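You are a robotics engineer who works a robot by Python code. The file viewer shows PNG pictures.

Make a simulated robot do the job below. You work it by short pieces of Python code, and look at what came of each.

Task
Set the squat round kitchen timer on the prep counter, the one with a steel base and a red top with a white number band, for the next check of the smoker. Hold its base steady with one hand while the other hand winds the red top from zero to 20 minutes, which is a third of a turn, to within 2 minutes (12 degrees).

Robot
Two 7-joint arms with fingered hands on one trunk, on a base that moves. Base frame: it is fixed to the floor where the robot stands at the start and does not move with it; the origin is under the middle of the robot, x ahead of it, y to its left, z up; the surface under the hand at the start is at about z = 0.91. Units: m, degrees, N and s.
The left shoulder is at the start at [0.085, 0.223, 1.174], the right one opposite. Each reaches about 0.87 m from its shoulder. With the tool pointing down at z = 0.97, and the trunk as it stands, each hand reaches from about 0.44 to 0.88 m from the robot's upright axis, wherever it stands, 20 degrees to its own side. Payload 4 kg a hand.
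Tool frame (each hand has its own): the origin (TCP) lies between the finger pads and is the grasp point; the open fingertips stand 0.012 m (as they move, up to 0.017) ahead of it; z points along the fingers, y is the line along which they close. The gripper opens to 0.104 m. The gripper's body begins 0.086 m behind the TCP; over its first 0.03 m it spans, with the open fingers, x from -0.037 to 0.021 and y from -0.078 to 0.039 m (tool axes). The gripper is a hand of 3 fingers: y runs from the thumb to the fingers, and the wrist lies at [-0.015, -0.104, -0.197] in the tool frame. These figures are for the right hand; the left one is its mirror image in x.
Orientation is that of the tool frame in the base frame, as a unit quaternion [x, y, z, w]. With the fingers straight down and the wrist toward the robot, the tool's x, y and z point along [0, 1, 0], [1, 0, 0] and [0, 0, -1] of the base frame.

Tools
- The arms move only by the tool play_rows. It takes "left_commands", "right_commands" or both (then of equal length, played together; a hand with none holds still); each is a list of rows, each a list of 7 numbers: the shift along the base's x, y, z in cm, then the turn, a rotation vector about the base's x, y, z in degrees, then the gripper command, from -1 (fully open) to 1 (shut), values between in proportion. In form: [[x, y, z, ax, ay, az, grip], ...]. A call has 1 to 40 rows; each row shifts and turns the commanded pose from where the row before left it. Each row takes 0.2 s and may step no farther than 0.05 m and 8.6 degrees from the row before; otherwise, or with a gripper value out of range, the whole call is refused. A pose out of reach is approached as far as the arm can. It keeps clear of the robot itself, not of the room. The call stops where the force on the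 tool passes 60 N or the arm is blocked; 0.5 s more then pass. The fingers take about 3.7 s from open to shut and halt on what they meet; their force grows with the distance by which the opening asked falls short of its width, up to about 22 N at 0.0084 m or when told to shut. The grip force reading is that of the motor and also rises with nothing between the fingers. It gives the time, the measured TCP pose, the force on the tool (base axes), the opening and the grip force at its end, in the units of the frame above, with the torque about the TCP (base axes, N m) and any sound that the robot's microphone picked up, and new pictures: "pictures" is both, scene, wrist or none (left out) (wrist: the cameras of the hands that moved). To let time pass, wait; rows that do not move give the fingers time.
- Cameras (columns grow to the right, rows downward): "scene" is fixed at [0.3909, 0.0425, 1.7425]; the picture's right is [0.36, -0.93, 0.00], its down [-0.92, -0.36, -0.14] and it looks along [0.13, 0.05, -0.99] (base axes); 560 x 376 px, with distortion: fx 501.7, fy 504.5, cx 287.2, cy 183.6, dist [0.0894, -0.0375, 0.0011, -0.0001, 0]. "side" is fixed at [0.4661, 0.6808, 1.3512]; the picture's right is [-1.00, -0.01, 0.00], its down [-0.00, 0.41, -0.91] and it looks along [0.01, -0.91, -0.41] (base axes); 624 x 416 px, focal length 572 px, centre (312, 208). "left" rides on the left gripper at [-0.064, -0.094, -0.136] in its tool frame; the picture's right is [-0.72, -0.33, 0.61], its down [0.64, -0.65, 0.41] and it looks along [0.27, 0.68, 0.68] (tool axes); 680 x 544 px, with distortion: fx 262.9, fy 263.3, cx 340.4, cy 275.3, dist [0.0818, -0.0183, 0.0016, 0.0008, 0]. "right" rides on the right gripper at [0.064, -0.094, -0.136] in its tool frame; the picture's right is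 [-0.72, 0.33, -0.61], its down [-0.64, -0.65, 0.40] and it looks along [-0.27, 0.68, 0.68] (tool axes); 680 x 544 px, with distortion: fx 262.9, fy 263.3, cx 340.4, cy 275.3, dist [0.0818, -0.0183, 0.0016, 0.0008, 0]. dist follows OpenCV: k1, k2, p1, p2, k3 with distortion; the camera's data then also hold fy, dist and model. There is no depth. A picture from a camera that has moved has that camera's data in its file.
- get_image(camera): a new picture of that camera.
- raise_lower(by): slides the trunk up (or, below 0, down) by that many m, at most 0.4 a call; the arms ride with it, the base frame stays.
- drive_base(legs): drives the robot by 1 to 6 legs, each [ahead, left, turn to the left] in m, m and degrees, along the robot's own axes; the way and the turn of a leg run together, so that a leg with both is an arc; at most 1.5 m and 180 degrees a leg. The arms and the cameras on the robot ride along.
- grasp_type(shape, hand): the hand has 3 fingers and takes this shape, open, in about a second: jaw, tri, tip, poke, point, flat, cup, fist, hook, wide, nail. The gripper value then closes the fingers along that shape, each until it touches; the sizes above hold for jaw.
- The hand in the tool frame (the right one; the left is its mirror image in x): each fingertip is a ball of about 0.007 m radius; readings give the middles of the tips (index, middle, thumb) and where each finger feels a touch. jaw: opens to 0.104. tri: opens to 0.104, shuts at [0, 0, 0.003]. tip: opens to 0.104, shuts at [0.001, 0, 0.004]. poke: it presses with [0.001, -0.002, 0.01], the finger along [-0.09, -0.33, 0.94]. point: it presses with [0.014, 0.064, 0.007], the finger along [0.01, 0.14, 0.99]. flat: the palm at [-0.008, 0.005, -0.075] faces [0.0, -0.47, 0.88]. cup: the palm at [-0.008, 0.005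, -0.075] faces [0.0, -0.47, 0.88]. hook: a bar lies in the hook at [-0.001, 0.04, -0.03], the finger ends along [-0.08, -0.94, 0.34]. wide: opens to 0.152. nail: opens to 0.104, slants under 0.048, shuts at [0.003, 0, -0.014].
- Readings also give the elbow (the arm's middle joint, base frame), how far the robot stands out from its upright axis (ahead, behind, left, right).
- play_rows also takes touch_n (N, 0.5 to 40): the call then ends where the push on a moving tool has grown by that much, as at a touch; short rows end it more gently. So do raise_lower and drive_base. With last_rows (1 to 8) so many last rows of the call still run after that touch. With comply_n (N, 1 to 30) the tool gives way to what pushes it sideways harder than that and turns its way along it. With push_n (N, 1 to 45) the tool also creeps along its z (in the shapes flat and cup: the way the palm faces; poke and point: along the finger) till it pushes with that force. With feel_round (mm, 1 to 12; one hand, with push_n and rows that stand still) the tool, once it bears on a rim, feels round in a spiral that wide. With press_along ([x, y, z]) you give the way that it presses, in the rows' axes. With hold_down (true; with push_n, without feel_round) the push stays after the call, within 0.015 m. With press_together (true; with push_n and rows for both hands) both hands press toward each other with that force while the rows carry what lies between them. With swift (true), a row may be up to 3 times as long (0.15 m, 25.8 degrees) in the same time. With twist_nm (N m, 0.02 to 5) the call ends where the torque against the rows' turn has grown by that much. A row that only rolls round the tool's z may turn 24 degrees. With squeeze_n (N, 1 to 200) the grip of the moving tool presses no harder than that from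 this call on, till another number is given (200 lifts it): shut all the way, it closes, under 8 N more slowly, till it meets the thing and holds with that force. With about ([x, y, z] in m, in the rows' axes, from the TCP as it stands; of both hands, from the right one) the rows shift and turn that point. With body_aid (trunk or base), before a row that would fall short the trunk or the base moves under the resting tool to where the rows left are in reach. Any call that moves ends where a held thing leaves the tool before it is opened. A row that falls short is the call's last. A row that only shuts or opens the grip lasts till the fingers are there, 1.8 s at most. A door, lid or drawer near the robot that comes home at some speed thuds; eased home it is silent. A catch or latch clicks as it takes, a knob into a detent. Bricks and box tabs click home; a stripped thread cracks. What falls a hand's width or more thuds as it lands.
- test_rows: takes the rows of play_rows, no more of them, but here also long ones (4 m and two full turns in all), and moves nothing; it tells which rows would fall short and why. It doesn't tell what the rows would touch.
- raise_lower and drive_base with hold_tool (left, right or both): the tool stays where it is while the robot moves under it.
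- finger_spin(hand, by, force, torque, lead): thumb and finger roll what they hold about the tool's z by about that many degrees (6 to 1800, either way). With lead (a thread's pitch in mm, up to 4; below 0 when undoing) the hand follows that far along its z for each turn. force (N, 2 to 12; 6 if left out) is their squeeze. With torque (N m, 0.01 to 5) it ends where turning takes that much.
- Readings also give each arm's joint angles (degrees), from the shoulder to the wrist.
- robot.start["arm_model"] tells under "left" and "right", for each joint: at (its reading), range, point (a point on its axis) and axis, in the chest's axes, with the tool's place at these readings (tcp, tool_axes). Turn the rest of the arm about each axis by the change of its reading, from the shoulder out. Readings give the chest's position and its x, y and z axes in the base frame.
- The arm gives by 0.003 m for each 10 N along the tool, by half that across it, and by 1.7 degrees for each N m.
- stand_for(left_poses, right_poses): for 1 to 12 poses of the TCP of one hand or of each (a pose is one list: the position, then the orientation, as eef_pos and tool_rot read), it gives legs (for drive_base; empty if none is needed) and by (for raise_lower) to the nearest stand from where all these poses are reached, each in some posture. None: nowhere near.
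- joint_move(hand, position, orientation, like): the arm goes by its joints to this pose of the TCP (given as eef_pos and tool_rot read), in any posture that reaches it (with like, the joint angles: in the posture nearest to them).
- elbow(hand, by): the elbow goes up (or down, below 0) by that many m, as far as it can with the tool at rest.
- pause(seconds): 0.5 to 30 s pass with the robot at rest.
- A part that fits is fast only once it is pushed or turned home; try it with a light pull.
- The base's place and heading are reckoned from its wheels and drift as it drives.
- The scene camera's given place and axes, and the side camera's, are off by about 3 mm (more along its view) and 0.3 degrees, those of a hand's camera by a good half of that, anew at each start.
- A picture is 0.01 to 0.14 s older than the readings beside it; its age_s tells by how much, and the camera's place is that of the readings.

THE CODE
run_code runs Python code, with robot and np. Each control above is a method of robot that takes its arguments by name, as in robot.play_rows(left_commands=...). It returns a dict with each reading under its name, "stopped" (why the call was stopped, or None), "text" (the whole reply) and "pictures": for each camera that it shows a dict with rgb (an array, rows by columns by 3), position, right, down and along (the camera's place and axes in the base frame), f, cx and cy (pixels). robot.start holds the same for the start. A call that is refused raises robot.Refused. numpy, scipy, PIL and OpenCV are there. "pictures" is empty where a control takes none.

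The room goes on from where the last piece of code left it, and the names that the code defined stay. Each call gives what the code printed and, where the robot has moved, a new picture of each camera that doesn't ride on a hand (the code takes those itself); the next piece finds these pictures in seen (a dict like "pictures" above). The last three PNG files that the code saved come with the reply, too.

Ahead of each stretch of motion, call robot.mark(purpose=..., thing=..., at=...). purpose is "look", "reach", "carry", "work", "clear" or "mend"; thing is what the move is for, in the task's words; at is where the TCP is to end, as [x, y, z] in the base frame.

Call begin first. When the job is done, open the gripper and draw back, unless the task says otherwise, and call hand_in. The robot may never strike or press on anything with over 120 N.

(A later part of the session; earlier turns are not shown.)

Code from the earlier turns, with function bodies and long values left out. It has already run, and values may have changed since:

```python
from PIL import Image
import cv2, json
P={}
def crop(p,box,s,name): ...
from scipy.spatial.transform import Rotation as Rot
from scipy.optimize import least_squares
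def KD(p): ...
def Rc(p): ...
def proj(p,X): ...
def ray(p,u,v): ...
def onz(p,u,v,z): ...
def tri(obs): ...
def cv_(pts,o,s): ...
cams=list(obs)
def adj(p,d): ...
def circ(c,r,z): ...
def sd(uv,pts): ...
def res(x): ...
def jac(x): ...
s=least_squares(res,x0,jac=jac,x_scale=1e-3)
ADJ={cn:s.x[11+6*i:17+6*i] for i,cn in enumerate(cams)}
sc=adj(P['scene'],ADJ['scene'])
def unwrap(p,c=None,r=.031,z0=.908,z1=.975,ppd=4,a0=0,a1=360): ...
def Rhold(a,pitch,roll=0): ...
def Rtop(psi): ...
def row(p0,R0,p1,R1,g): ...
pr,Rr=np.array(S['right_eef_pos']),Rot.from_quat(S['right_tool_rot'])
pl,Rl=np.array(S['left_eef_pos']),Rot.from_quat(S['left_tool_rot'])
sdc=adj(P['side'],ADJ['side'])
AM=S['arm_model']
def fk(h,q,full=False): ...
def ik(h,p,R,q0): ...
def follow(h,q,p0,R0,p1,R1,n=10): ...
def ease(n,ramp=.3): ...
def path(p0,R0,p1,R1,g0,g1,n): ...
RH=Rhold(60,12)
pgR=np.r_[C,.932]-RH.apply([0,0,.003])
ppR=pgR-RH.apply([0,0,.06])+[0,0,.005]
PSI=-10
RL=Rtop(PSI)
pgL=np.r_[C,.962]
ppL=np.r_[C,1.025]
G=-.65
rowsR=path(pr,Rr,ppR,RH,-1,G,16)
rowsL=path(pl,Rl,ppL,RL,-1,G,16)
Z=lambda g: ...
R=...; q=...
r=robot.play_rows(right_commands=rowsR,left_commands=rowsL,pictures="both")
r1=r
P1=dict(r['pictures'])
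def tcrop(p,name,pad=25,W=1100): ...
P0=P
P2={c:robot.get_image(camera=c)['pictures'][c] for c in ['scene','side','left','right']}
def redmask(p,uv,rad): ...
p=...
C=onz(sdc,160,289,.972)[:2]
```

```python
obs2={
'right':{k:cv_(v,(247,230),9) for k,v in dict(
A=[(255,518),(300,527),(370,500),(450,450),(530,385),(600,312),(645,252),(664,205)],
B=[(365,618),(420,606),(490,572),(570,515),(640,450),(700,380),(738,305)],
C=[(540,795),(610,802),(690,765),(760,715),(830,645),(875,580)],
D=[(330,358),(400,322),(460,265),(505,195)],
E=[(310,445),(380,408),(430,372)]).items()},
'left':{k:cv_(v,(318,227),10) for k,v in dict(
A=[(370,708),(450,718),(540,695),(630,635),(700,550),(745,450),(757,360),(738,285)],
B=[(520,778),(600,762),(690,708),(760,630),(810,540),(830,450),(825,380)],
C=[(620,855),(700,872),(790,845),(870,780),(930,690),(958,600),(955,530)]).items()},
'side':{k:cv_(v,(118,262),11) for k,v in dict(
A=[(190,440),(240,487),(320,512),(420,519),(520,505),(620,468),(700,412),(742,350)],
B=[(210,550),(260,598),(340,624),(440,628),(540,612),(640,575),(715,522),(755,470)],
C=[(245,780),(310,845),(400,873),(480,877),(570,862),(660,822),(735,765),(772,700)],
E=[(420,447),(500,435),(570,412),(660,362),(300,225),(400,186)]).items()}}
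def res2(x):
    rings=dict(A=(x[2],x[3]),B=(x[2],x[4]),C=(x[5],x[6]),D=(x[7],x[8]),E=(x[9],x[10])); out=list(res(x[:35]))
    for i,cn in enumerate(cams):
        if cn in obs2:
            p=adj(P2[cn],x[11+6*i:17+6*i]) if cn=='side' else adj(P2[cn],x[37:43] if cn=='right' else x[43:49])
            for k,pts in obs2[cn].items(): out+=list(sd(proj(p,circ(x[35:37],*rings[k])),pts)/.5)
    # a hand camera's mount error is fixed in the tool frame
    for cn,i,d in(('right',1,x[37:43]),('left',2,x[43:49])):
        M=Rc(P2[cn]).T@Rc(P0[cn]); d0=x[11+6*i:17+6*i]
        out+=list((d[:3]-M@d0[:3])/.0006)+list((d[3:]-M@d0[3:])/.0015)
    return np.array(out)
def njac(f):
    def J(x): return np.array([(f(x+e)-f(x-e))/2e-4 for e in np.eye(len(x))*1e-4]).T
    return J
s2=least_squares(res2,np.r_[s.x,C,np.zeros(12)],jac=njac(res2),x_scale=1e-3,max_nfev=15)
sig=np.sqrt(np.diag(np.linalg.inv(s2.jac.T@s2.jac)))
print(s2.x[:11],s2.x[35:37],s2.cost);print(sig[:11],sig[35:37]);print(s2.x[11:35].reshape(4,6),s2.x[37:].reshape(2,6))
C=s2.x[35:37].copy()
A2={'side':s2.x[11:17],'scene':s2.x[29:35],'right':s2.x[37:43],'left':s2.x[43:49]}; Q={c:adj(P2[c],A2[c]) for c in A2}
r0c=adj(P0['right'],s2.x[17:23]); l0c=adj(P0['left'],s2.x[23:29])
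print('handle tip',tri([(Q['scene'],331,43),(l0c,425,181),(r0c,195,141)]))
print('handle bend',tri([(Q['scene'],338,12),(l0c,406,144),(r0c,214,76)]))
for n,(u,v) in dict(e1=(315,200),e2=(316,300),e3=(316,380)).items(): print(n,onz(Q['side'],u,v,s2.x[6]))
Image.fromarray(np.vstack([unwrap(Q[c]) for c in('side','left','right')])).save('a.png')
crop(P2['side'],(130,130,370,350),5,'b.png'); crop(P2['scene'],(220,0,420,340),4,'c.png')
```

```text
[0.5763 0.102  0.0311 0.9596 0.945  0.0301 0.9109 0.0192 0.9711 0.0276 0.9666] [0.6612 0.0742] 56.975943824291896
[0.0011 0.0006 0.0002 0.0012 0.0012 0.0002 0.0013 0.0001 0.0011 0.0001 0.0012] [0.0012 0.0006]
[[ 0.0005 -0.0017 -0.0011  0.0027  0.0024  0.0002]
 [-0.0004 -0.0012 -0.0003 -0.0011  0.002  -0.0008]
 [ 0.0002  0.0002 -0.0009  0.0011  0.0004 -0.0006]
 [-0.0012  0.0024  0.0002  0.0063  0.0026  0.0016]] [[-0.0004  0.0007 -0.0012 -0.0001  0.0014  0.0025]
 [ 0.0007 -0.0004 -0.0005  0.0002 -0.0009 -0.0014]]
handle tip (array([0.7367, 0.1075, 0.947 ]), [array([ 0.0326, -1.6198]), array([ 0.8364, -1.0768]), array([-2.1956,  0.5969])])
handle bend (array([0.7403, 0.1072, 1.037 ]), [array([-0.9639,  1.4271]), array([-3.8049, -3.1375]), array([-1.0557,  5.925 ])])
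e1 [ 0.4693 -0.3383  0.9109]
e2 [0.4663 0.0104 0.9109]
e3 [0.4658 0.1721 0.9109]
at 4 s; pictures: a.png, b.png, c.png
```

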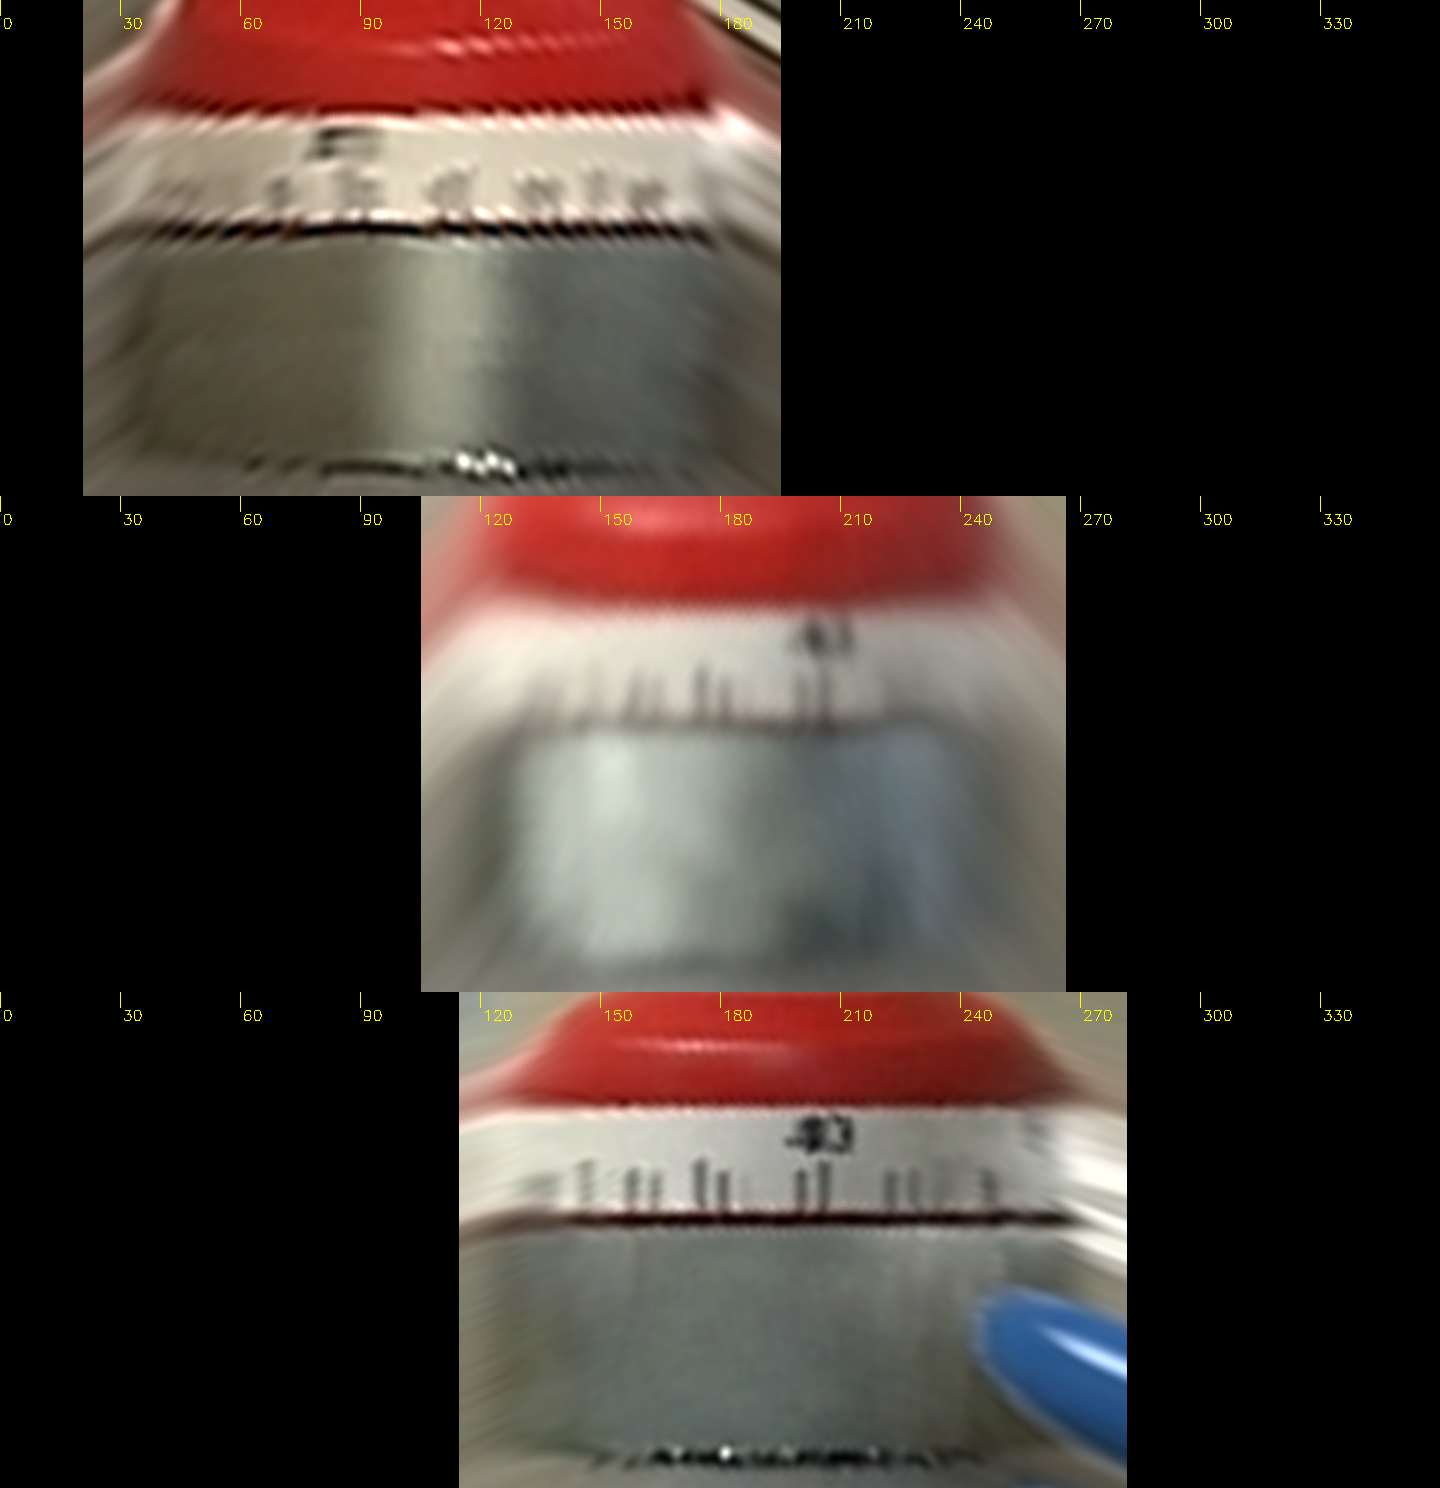

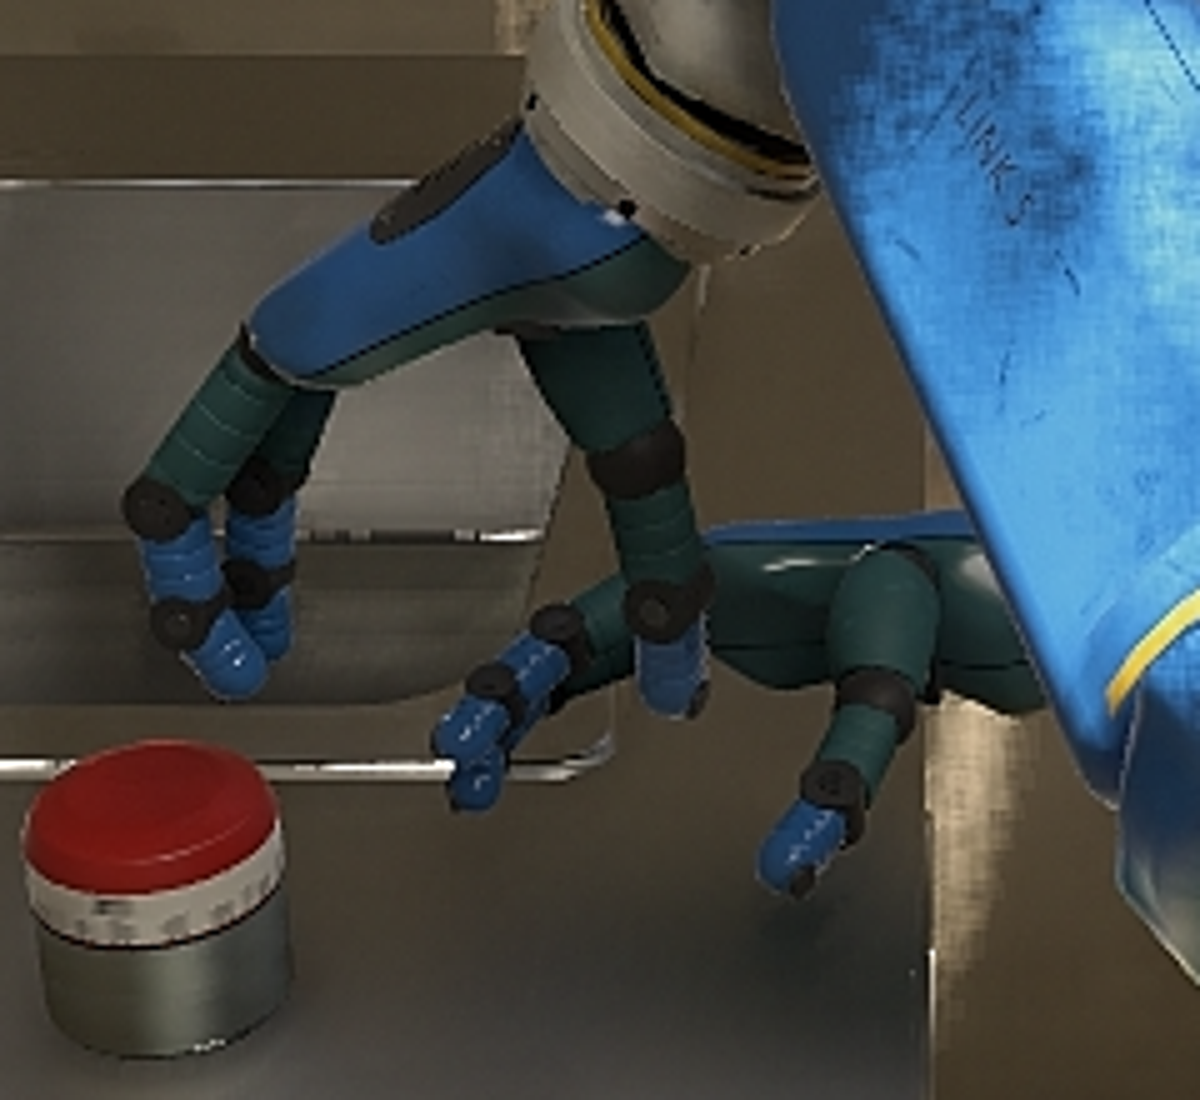

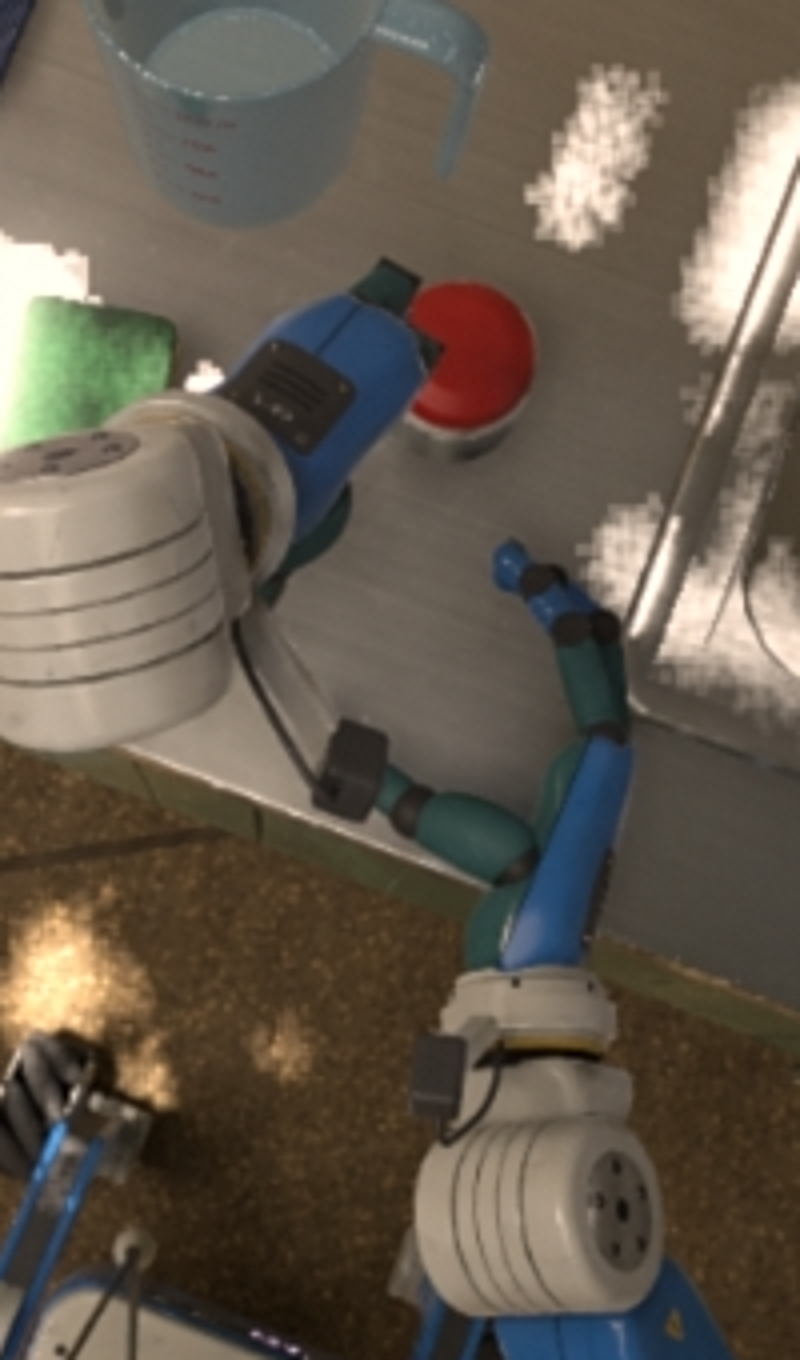

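```python
def pose(r,h): return np.array(r[h+'_eef_pos']),Rot.from_quat(r[h+'_tool_rot'])
pR,RR=pose(r1,'right'); pL,RLm=pose(r1,'left')
sp=lambda u,v:(Q['side'],130+u/5-.5,130+v/5-.5); cp=lambda u,v:(Q['scene'],220+u/4-.5,v/4-.5)
for n,o in dict(tip=[sp(467,735),cp(511,558)],DIP=[sp(490,678),cp(540,580),(Q['left'],467,261)],PIP=[sp(557,622),cp(570,628),(Q['left'],503,242)],thIP=[sp(832,780),(Q['left'],546,409),(Q['right'],194+625/6-.5,269+735/6-.5)]).items():
    X,e=tri(o); print('right',n,RR.inv().apply(X-pR),np.round(e,1).tolist())
def onplane(o,p0,n):
    p,u,v=o; d=ray(p,u,v); return p['position']+d*((p0-p['position'])@n)/(d@n)
for n,(u,v,x) in dict(mtip=(235,668,.010),mPIPout=(122,505,.022),mDIPout=(150,620,.019),thtip=(670,685,0),thIPout=(715,580,-.008),flange=(735,262,.015),flange2=(818,200,.015)).items():
    X=onplane(sp(u,v),pL+RLm.apply([x,0,0]),RLm.apply([1,0,0])); print('left',n,RLm.inv().apply(X-pL))
for n,(u,v,z) in dict(tipnear=(443,180,.945),bendnear=(462,80,1.03),bendout=(484,75,1.025),root=(375,42,1.04),rim=(330,72,1.05),rim2=(290,92,1.05)).items():
    X=onz(*cp(u,v),z); d=X[:2]-C; print(n,X,np.linalg.norm(d).round(4),np.degrees(np.arctan2(d[1],d[0])).round())
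cR,cRR,cL,cRL=ppR.copy(),RH,ppL.copy(),RL
for a,pt,ps in[(50,18,20),(45,17,20),(45,17,30),(45,17,10)]:
    R=Rhold(a,pt); pg=np.r_[C,.932]-.004*np.r_[np.cos(np.radians(a)),np.sin(np.radians(a)),0]; pp=pg-R.apply([0,0,.05]); R2=Rtop(ps); g2=np.r_[C,.9625]; p2=np.r_[C,1.0]
    t=robot.test_rows(right_commands=[row(cR,cRR,pp,R,G),row(pp,R,pg,R,G),Z(-.17)]+[Z(-.17)]*13,left_commands=[row(cL,cRL,p2,R2,G),Z(G),row(p2,R2,g2,R2,G)]+[[0,0,0,0,0,-10,-.19]]*13)
    print(a,pt,ps,t['text'])
    q,e=follow('right',np.array(r1['right_joint angles']),cR,cRR,pg,R,4); T,RT,pts,axs=fk('right',q,True); print('  R',q.round(),'el',pts[3],'wr',pts[5],'ax6',axs[5],'cam',pg+R.apply([.064,-.094,-.136]))
    q=np.array(r1['left_joint angles']);p0,R0=cL,cRL
    for k in(0,40,80,120):
        R3=Rtop(ps-k);q,e=follow('left',q,p0,R0,g2,R3,4);p0,R0=g2,R3;T,RT,pts,axs=fk('left',q,True); print('  L',q.round(),e.round(1),'el',pts[3],'wr',pts[5],'cam',g2+R3.apply([-.064,-.094,-.136]))
```

```text
right tip [0.0061 0.0502 0.0033] [[-0.2, -0.1], [-0.0, 0.1]]
right DIP [ 0.0123  0.0515 -0.0124] [[0.6, 0.4], [-0.3, -0.4], [0.0, -1.3]]
right PIP [ 0.0152  0.0476 -0.0376] [[0.1, -0.5], [0.9, -0.2], [-0.9, 2.7]]
right thIP [ 0.0087 -0.0507 -0.0184] [[-0.4, -0.1], [0.7, 1.5], [0.6, -0.5]]
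left mtip [0.01   0.0509 0.0049]
left mPIPout [ 0.022   0.0678 -0.0417]
left mDIPout [ 0.019   0.066  -0.0111]
left thtip [ 0.     -0.0504  0.0043]
left thIPout [-0.008  -0.0596 -0.0196]
left flange [ 0.015  -0.0717 -0.1076]
left flange2 [ 0.015  -0.0894 -0.1225]
tipnear [0.7322 0.107  0.945 ] 0.0781 25.0
bendnear [0.734  0.1074 1.03  ] 0.08 24.0
bendout [0.7411 0.1008 1.025 ] 0.0842 18.0
root [0.7314 0.1414 1.04  ] 0.0971 44.0
rim [0.7102 0.1512 1.05  ] 0.0913 58.0
rim2 [0.698  0.1621 1.05  ] 0.0952 67.0
50 18 20 every row is in reach
left fingertips at the last pose, as now bent (base frame): [[0.638, 0.029, 0.959], [0.654, 0.023, 0.959], [0.678, 0.121, 0.96]]
right fingertips at the last pose, as now bent (base frame): [[0.699, 0.042, 0.938], [0.696, 0.038, 0.922], [0.62, 0.104, 0.932]]
  R [ 26.   6. -36.  96. -26. -50. 125.] el [ 0.2391 -0.2303  0.8911] wr [ 0.4551 -0.009   0.9785] ax6 [ 0.3137 -0.6418  0.6998] cam [0.5162 0.0477 1.0349]
  L [ 65.  32. -50.  89.  34. -96.  75.] 0.0 el [0.3836 0.3134 1.0893] wr [0.5579 0.0526 1.1597] cam [ 0.5948 -0.0181  1.0985]
  L [ 62.  41. -47.  91.  52. -73.  35.] 0.0 el [0.3639 0.3622 1.0902] wr [0.5682 0.1241 1.1597] cam [0.551  0.0462 1.0985]
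  L [ 62.  39. -42.  78.  80. -70. -20.] 0.0 el [0.3673 0.3551 1.0896] wr [0.6221 0.1722 1.1597] cam [0.5588 0.1236 1.0985]
  L [ 71.  29. -40.  49.  96. -89. -71.] 0.0 el [0.3971 0.2884 1.1149] wr [0.6942 0.1744 1.1597] cam [0.6145 0.1779 1.0985]
45 17 20 every row is in reach
left fingertips at the last pose, as now bent (base frame): [[0.638, 0.029, 0.959], [0.654, 0.023, 0.959], [0.678, 0.121, 0.96]]
right fingertips at the last pose, as now bent (base frame): [[0.696, 0.038, 0.938], [0.692, 0.035, 0.922], [0.623, 0.108, 0.932]]
  R [ 25.   2. -36.  95. -34. -52. 129.] el [ 0.2292 -0.2091  0.8861] wr [0.4481 0.0087 0.9751] ax6 [ 0.2522 -0.6304  0.7341] cam [0.5132 0.0591 1.033 ]
  L [ 65.  32. -50.  89.  34. -96.  75.] 0.0 el [0.3836 0.3134 1.0893] wr [0.5579 0.0526 1.1597] cam [ 0.5948 -0.0181  1.0985]
  L [ 62.  41. -47.  91.  52. -73.  35.] 0.0 el [0.3639 0.3622 1.0902] wr [0.5682 0.1241 1.1597] cam [0.551  0.0462 1.0985]
  L [ 62.  39. -42.  78.  80. -70. -20.] 0.0 el [0.3673 0.3551 1.0896] wr [0.6221 0.1722 1.1597] cam [0.5588 0.1236 1.0985]
  L [ 71.  29. -40.  49.  96. -89. -71.] 0.0 el [0.3971 0.2884 1.1149] wr [0.6942 0.1744 1.1597] cam [0.6145 0.1779 1.0985]
45 17 30 every row is in reach
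left fingertips at the last pose, as now bent (base frame): [[0.646, 0.025, 0.959], [0.663, 0.022, 0.959], [0.669, 0.124, 0.96]]
right fingertips at the last pose, as now bent (base frame): [[0.696, 0.038, 0.938], [0.692, 0.035, 0.922], [0.623, 0.108, 0.932]]
  R [ 25.   2. -36.  95. -34. -52. 129.] el [ 0.2292 -0.2091  0.8861] wr [0.4481 0.0087 0.9751] ax6 [ 0.2522 -0.6304  0.7341] cam [0.5132 0.0591 1.033 ]
  L [  67.   29.  -51.   86.   33. -102.   82.] 0.0 el [0.389  0.2962 1.0908] wr [0.5632 0.035  1.1597] cam [ 0.6118 -0.0282  1.0985]
  L [ 62.  40. -48.  92.  46. -78.  47.] 0.0 el [0.3678 0.3546 1.0907] wr [0.561  0.1072 1.1597] cam [0.5575 0.0275 1.0985]
  L [ 61.  41. -44.  83.  73. -68.  -6.] 0.0 el [0.3634 0.3634 1.0903] wr [0.6056 0.1639 1.1597] cam [0.5518 0.1051 1.0985]
  L [ 67.  32. -40.  58.  93. -83. -59.] 0.0 el [0.3887 0.3108 1.1042] wr [0.6763 0.1786 1.1597] cam [0.5972 0.1682 1.0985]
45 17 10 every row is in reach
left fingertips at the last pose, as now bent (base frame): [[0.63, 0.033, 0.959], [0.645, 0.025, 0.959], [0.686, 0.118, 0.96]]
right fingertips at the last pose, as now bent (base frame): [[0.696, 0.038, 0.938], [0.692, 0.035, 0.922], [0.623, 0.108, 0.932]]
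  R [ 25.   2. -36.  95. -34. -52. 129.] el [ 0.2292 -0.2091  0.8861] wr [0.4481 0.0087 0.9751] ax6 [ 0.2522 -0.6304  0.7341] cam [0.5132 0.0591 1.033 ]
  L [ 64.  35. -50.  91.  37. -90.  66.] 0.0 el [0.3779 0.3289 1.0881] wr [0.5557 0.0709 1.1597] cam [ 0.5798 -0.0051  1.0985]
  L [ 61.  41. -46.  89.  58. -70.  22.] 0.0 el [0.3616 0.3662 1.0894] wr [0.5783 0.1395 1.1597] cam [0.5478 0.0658 1.0985]
  L [ 63.  37. -41.  72.  85. -73. -34.] 0.0 el [0.3731 0.3432 1.0909] wr [0.6397 0.1775 1.1597] cam [0.5689 0.1407 1.0985]
  L [ 75.  25. -41.  39.  96. -95. -84.] 0.0 el [0.4049 0.2604 1.1302] wr [0.7111 0.1671 1.1597] cam [0.6332 0.1845 1.0985]
at 4 s; pictures: scene, side
```

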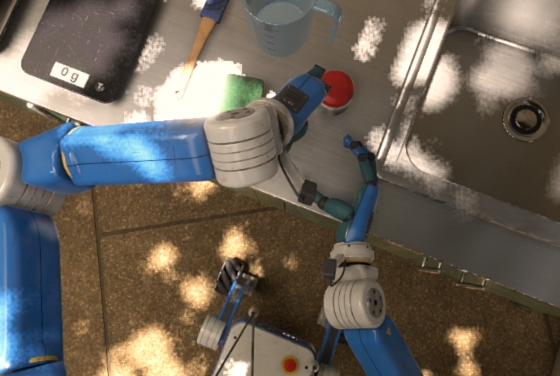

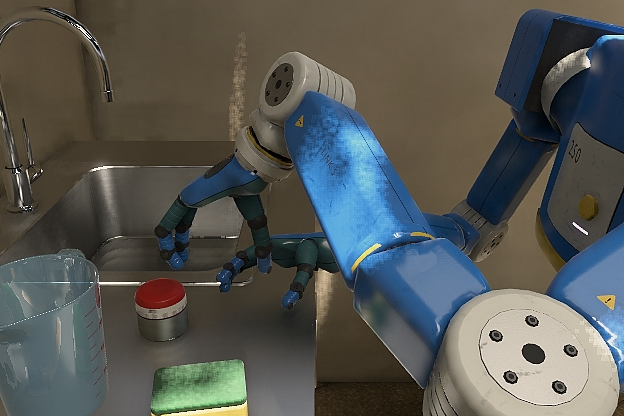

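```python
def bez(ctrl,R0,R1,g0,g1,n,rot_done=1.):
    s=ease(n); 
    def B(t):
        c=[np.array(x,float) for x in ctrl]
        while len(c)>1: c=[a*(1-t)+b*t for a,b in zip(c[:-1],c[1:])]
        return c[0]
    rv=(R1*R0.inv()).as_rotvec(degrees=True); f=lambda t:min(1,t/rot_done)
    return [[float(x) for x in np.r_[(B(b)-B(a))*100,rv*(f(b)-f(a)),g0+(g1-g0)*b]] for a,b in zip(s[:-1],s[1:])]
RH=Rhold(45,16); dh=np.r_[np.cos(np.pi/4),np.sin(np.pi/4),0]
pgR=np.r_[C,.9335]-.004*dh
PSI=20; RL=Rtop(PSI); GL=-.5
rowsR=bez([pR,pR+[.03,-.018,0],pgR-.055*dh+[0,0,.008],pgR],RR,RH,G,G,10,.75)
rowsL=bez([pL,np.r_[C,1.012]],RLm,RL,GL,GL,10)
p,R=pR.copy(),RR; dm=[]
for w in rowsR:
    p=p+np.array(w[:3])/100;R=Rot.from_rotvec(w[3:6],degrees=True)*R; t=p+R.apply(r1['right_fingertips']); dm.append(np.linalg.norm(t[:,:2]-C,axis=1).min()-.038)
print(np.round(dm,3)); assert min(dm)>.008
robot.mark(purpose="reach",thing="steel base of the kitchen timer",at=[float(x) for x in pgR])
r=robot.play_rows(right_commands=rowsR,left_commands=rowsL,pictures="both")
print(r['text']); r2=r; P3=dict(r['pictures'])
def hadj(p,c):
    M=Rc(p).T@Rc(P2[c]); return adj(p,np.r_[M@A2[c][:3],M@A2[c][3:]]) if c in('left','right') else adj(p,A2[c])
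x=s2.x; RINGS=dict(A=(x[2],x[3]),B=(x[2],x[4]),C=(x[5],x[6]),D=(x[7],x[8]),E=(x[9],x[10]))
def over(p,name,pad=35,W=1100,draw=True):
    uv=np.vstack([proj(p,circ(C,.032,z)) for z in(.91,.97)]); lo=(uv.min(0)-pad).astype(int); hi=(uv.max(0)+pad).astype(int)
    s=int(W//(hi-lo).max()); im=np.array(crop(p,(*lo,*hi),s,name)); im=(255*(im/255)**.7).astype(np.uint8)
    if draw:
        for k in 'ABCD':
            for u in proj(p,circ(C,*RINGS[k]))[::20]: cv2.circle(im,tuple(int(v) for v in (u+.5-lo)*s),2,(255,255,0),-1)
    Image.fromarray(im).save(name); print(name,'origin',lo,'scale',s)
over(hadj(P3['right'],'right'),'a.png'); over(hadj(P3['left'],'left'),'b.png')
P3['side']=robot.get_image(camera='side')['pictures']['side']; over(hadj(P3['side'],'side'),'c.png',50)
```

```text
[0.046 0.044 0.04  0.035 0.029 0.023 0.017 0.013 0.012 0.012]
clock: 6.9
left_eef_pos: [0.6602, 0.0749, 1.0114]
left_tool_rot: [0.575, 0.818, 0.0, -0.004]
left_wrist_force: [-0.2, 0.4, 0.4]
left_moment: [-0.05, -0.03, 0.02]
left_finger_gap: 0.0753
left_finger_force: 0.2
left_shape: jaw
left_fingertips: [[-0.0062, 0.0457, 0.0046], [0.0111, 0.0471, 0.0042], [-0.0001, -0.0454, 0.0028]]
left_joint angles: [70.2, 33.4, -48.1, 89.6, 38.6, -101.0, 72.9]
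left_elbow: [0.3897, 0.3099, 1.1147]
right_eef_pos: [0.6574, 0.0713, 0.934]
right_tool_rot: [0.736, 0.305, 0.558, -0.23]
right_wrist_force: [0.0, -0.2, 0.2]
right_moment: [0.01, 0.02, 0.0]
right_finger_gap: 0.0844
right_finger_force: 0.0
right_shape: jaw
right_fingertips: [[0.0063, 0.05, 0.0048], [-0.0113, 0.0507, 0.0046], [-0.0006, -0.0507, 0.0035]]
right_joint angles: [30.1, 9.6, -43.3, 95.5, -32.6, -57.0, 139.5]
right_elbow: [0.2559, -0.2423, 0.9034]
left joints allow a turn about the tool's z of: [140.0, -90.0]
right joints allow a turn about the tool's z of: [70.0, -300.0]
trunk travel left (down, up): [-0.583, 0.357]
robot x, y, heading: [0.0011, 0.0016, -0.1]
stands out: [0.729, 0.304, 0.388, 0.309]
chest position: [0.0038, 0.0004, 1.1675]
chest axes: [[1.0, 0.0, -0.0029], [0.0, 1.0, -0.0003], [0.0029, 0.0003, 1.0]]
a.png origin [214 217] scale 5
b.png origin [314 267] scale 6
c.png origin [ 82 223] scale 6
at 7 s; pictures: scene, side, a.png, b.png, c.png
```

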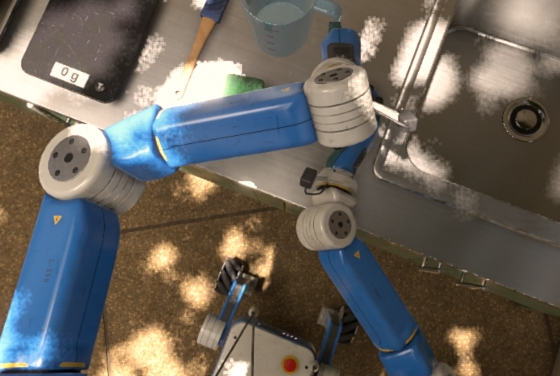

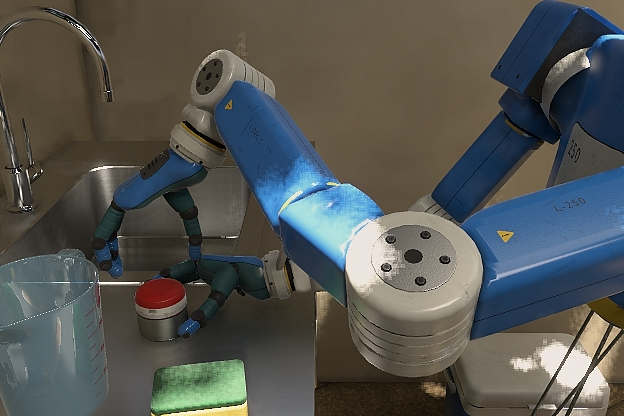

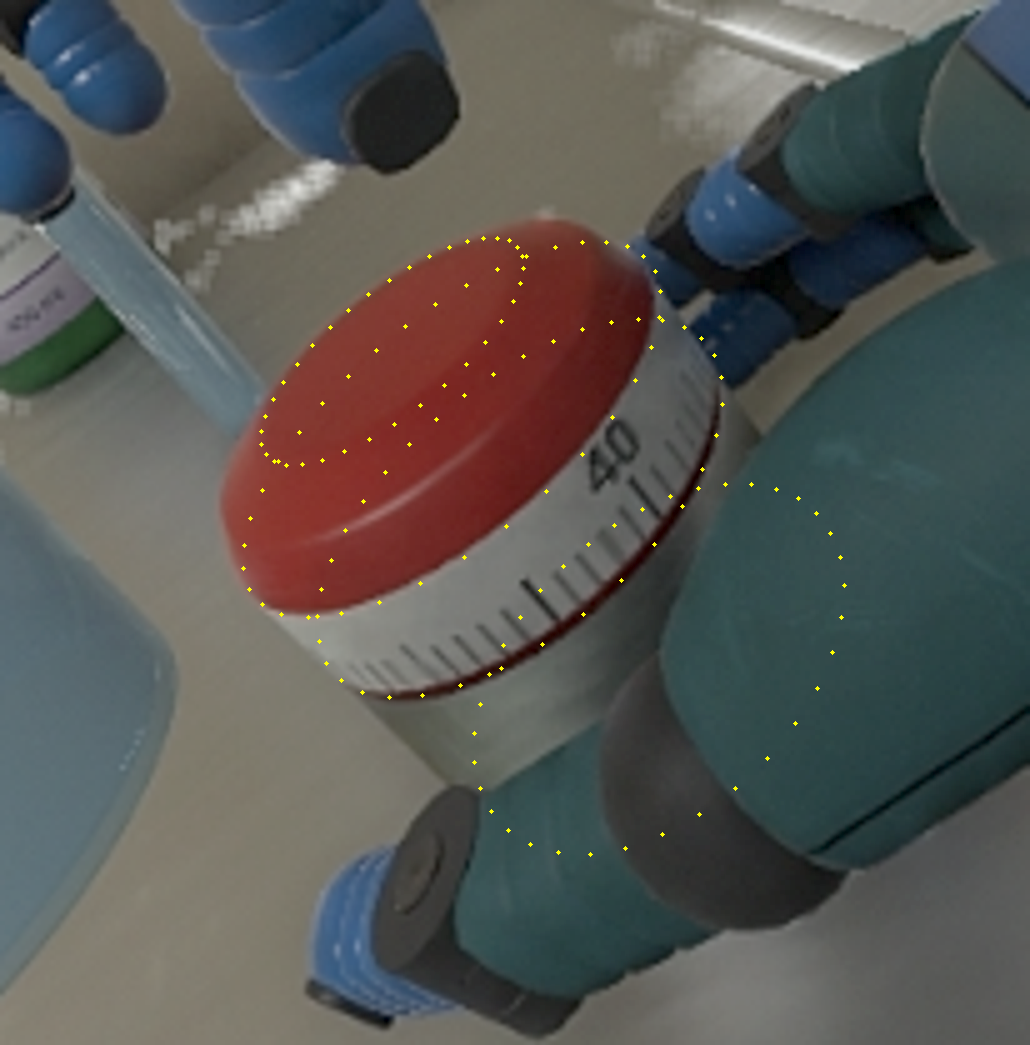

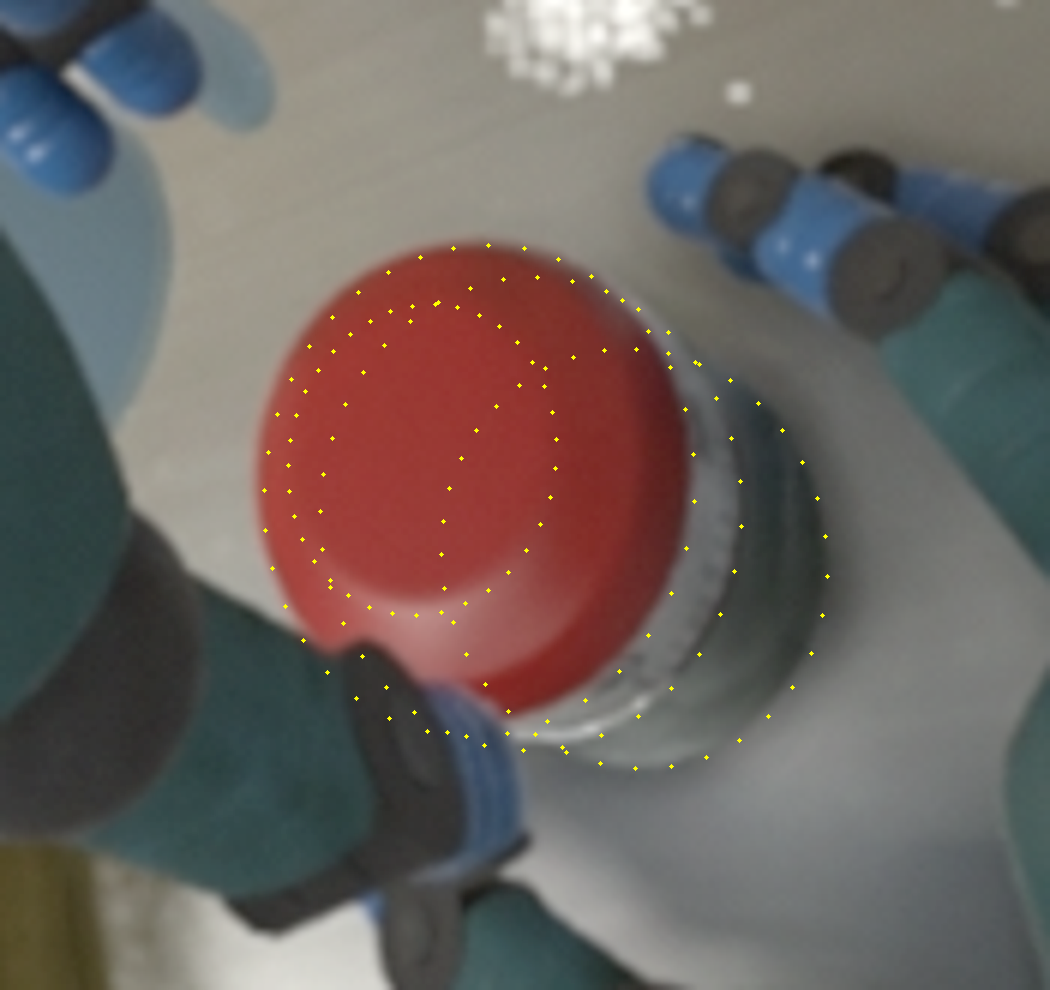

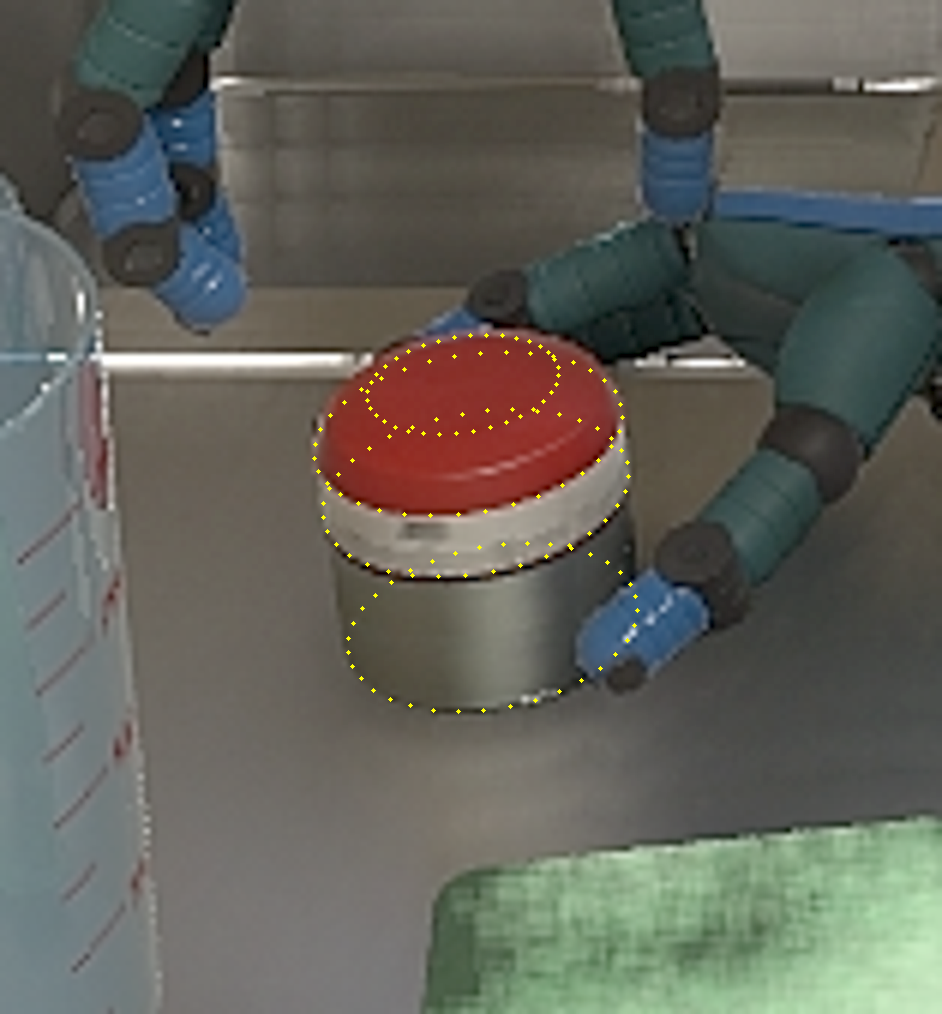

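```python
U0=unwrap(hadj(P3['right'],'right'),a0=120,a1=280,ppd=7); Us0=unwrap(hadj(P3['side'],'side'),a0=20,a1=180,ppd=7)
robot.mark(purpose="reach",thing="steel base of the kitchen timer",at=[.6588,.0719,.932])
r=robot.play_rows(right_commands=[[.14,.06,-.2,0,0,0,-.45],Z(1),Z(1)],squeeze_n=18,pictures="wrist")
print(r['text']); r3=r
P4={c:robot.get_image(camera=c)['pictures'][c] for c in ['side','left','right']}
over(hadj(P4['right'],'right'),'a.png'); over(hadj(P4['left'],'left'),'b.png'); over(hadj(P4['side'],'side'),'c.png',50)
p,R=pose(r,'right'); t=p+R.apply(r['right_fingertips']); print(t,np.linalg.norm(t[:,:2]-C,axis=1))
```

```text
clock: 8.8
left_eef_pos: [0.6602, 0.0753, 1.0115]
left_tool_rot: [0.575, 0.818, 0.0, -0.004]
left_wrist_force: [0.8, 0.3, -0.7]
left_mean force: [0.11, -0.06, 0.05]
left_moment: [-0.01, 0.06, 0.01]
left_finger_gap: 0.0753
left_finger_force: 0.1
left_shape: jaw
left_fingertips: [[-0.0062, 0.0457, 0.0046], [0.0111, 0.0471, 0.0042], [-0.0001, -0.0454, 0.0028]]
left_joint angles: [70.1, 33.4, -48.1, 89.7, 38.5, -100.9, 72.9]
left_elbow: [0.3917, 0.3112, 1.1157]
right_eef_pos: [0.6603, 0.073, 0.9314]
right_tool_rot: [0.737, 0.305, 0.558, -0.23]
right_wrist_force: [-0.4, 0.2, -0.3]
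right_mean force: [-0.1, -0.04, -0.09]
right_moment: [0.01, 0.0, 0.01]
right_finger_gap: 0.0546
right_finger_force: 17.8
right_shape: jaw
right_fingertips: [[0.0063, 0.0337, 0.0043], [-0.011, 0.0346, 0.0039], [-0.0007, -0.0357, 0.0034]]
right_touch: [[0.006, 0.0297, 0.004], [-0.0112, 0.0306, 0.0037], [0.0, -0.0312, 0.0025]]
right_joint angles: [30.1, 9.5, -43.3, 94.9, -32.9, -56.5, 139.7]
right_elbow: [0.2568, -0.24, 0.9025]
right joints allow a turn about the tool's z of: [70.0, -300.0]
trunk travel left (down, up): [-0.583, 0.357]
robot x, y, heading: [0.0011, 0.0016, -0.1]
stands out: [0.729, 0.304, 0.388, 0.309]
chest position: [0.0038, 0.0006, 1.1675]
chest axes: [[1.0, 0.0, -0.0029], [0.0, 1.0, -0.0005], [0.0029, 0.0005, 1.0]]
a.png origin [211 214] scale 5
b.png origin [314 267] scale 6
c.png origin [ 82 223] scale 6
[[0.6882 0.0533 0.9363]
 [0.6853 0.049  0.9198]
 [0.6373 0.1005 0.9298]] [0.0342 0.0348 0.0355]
at 9 s; pictures: scene, side, a.png, b.png, c.png
```

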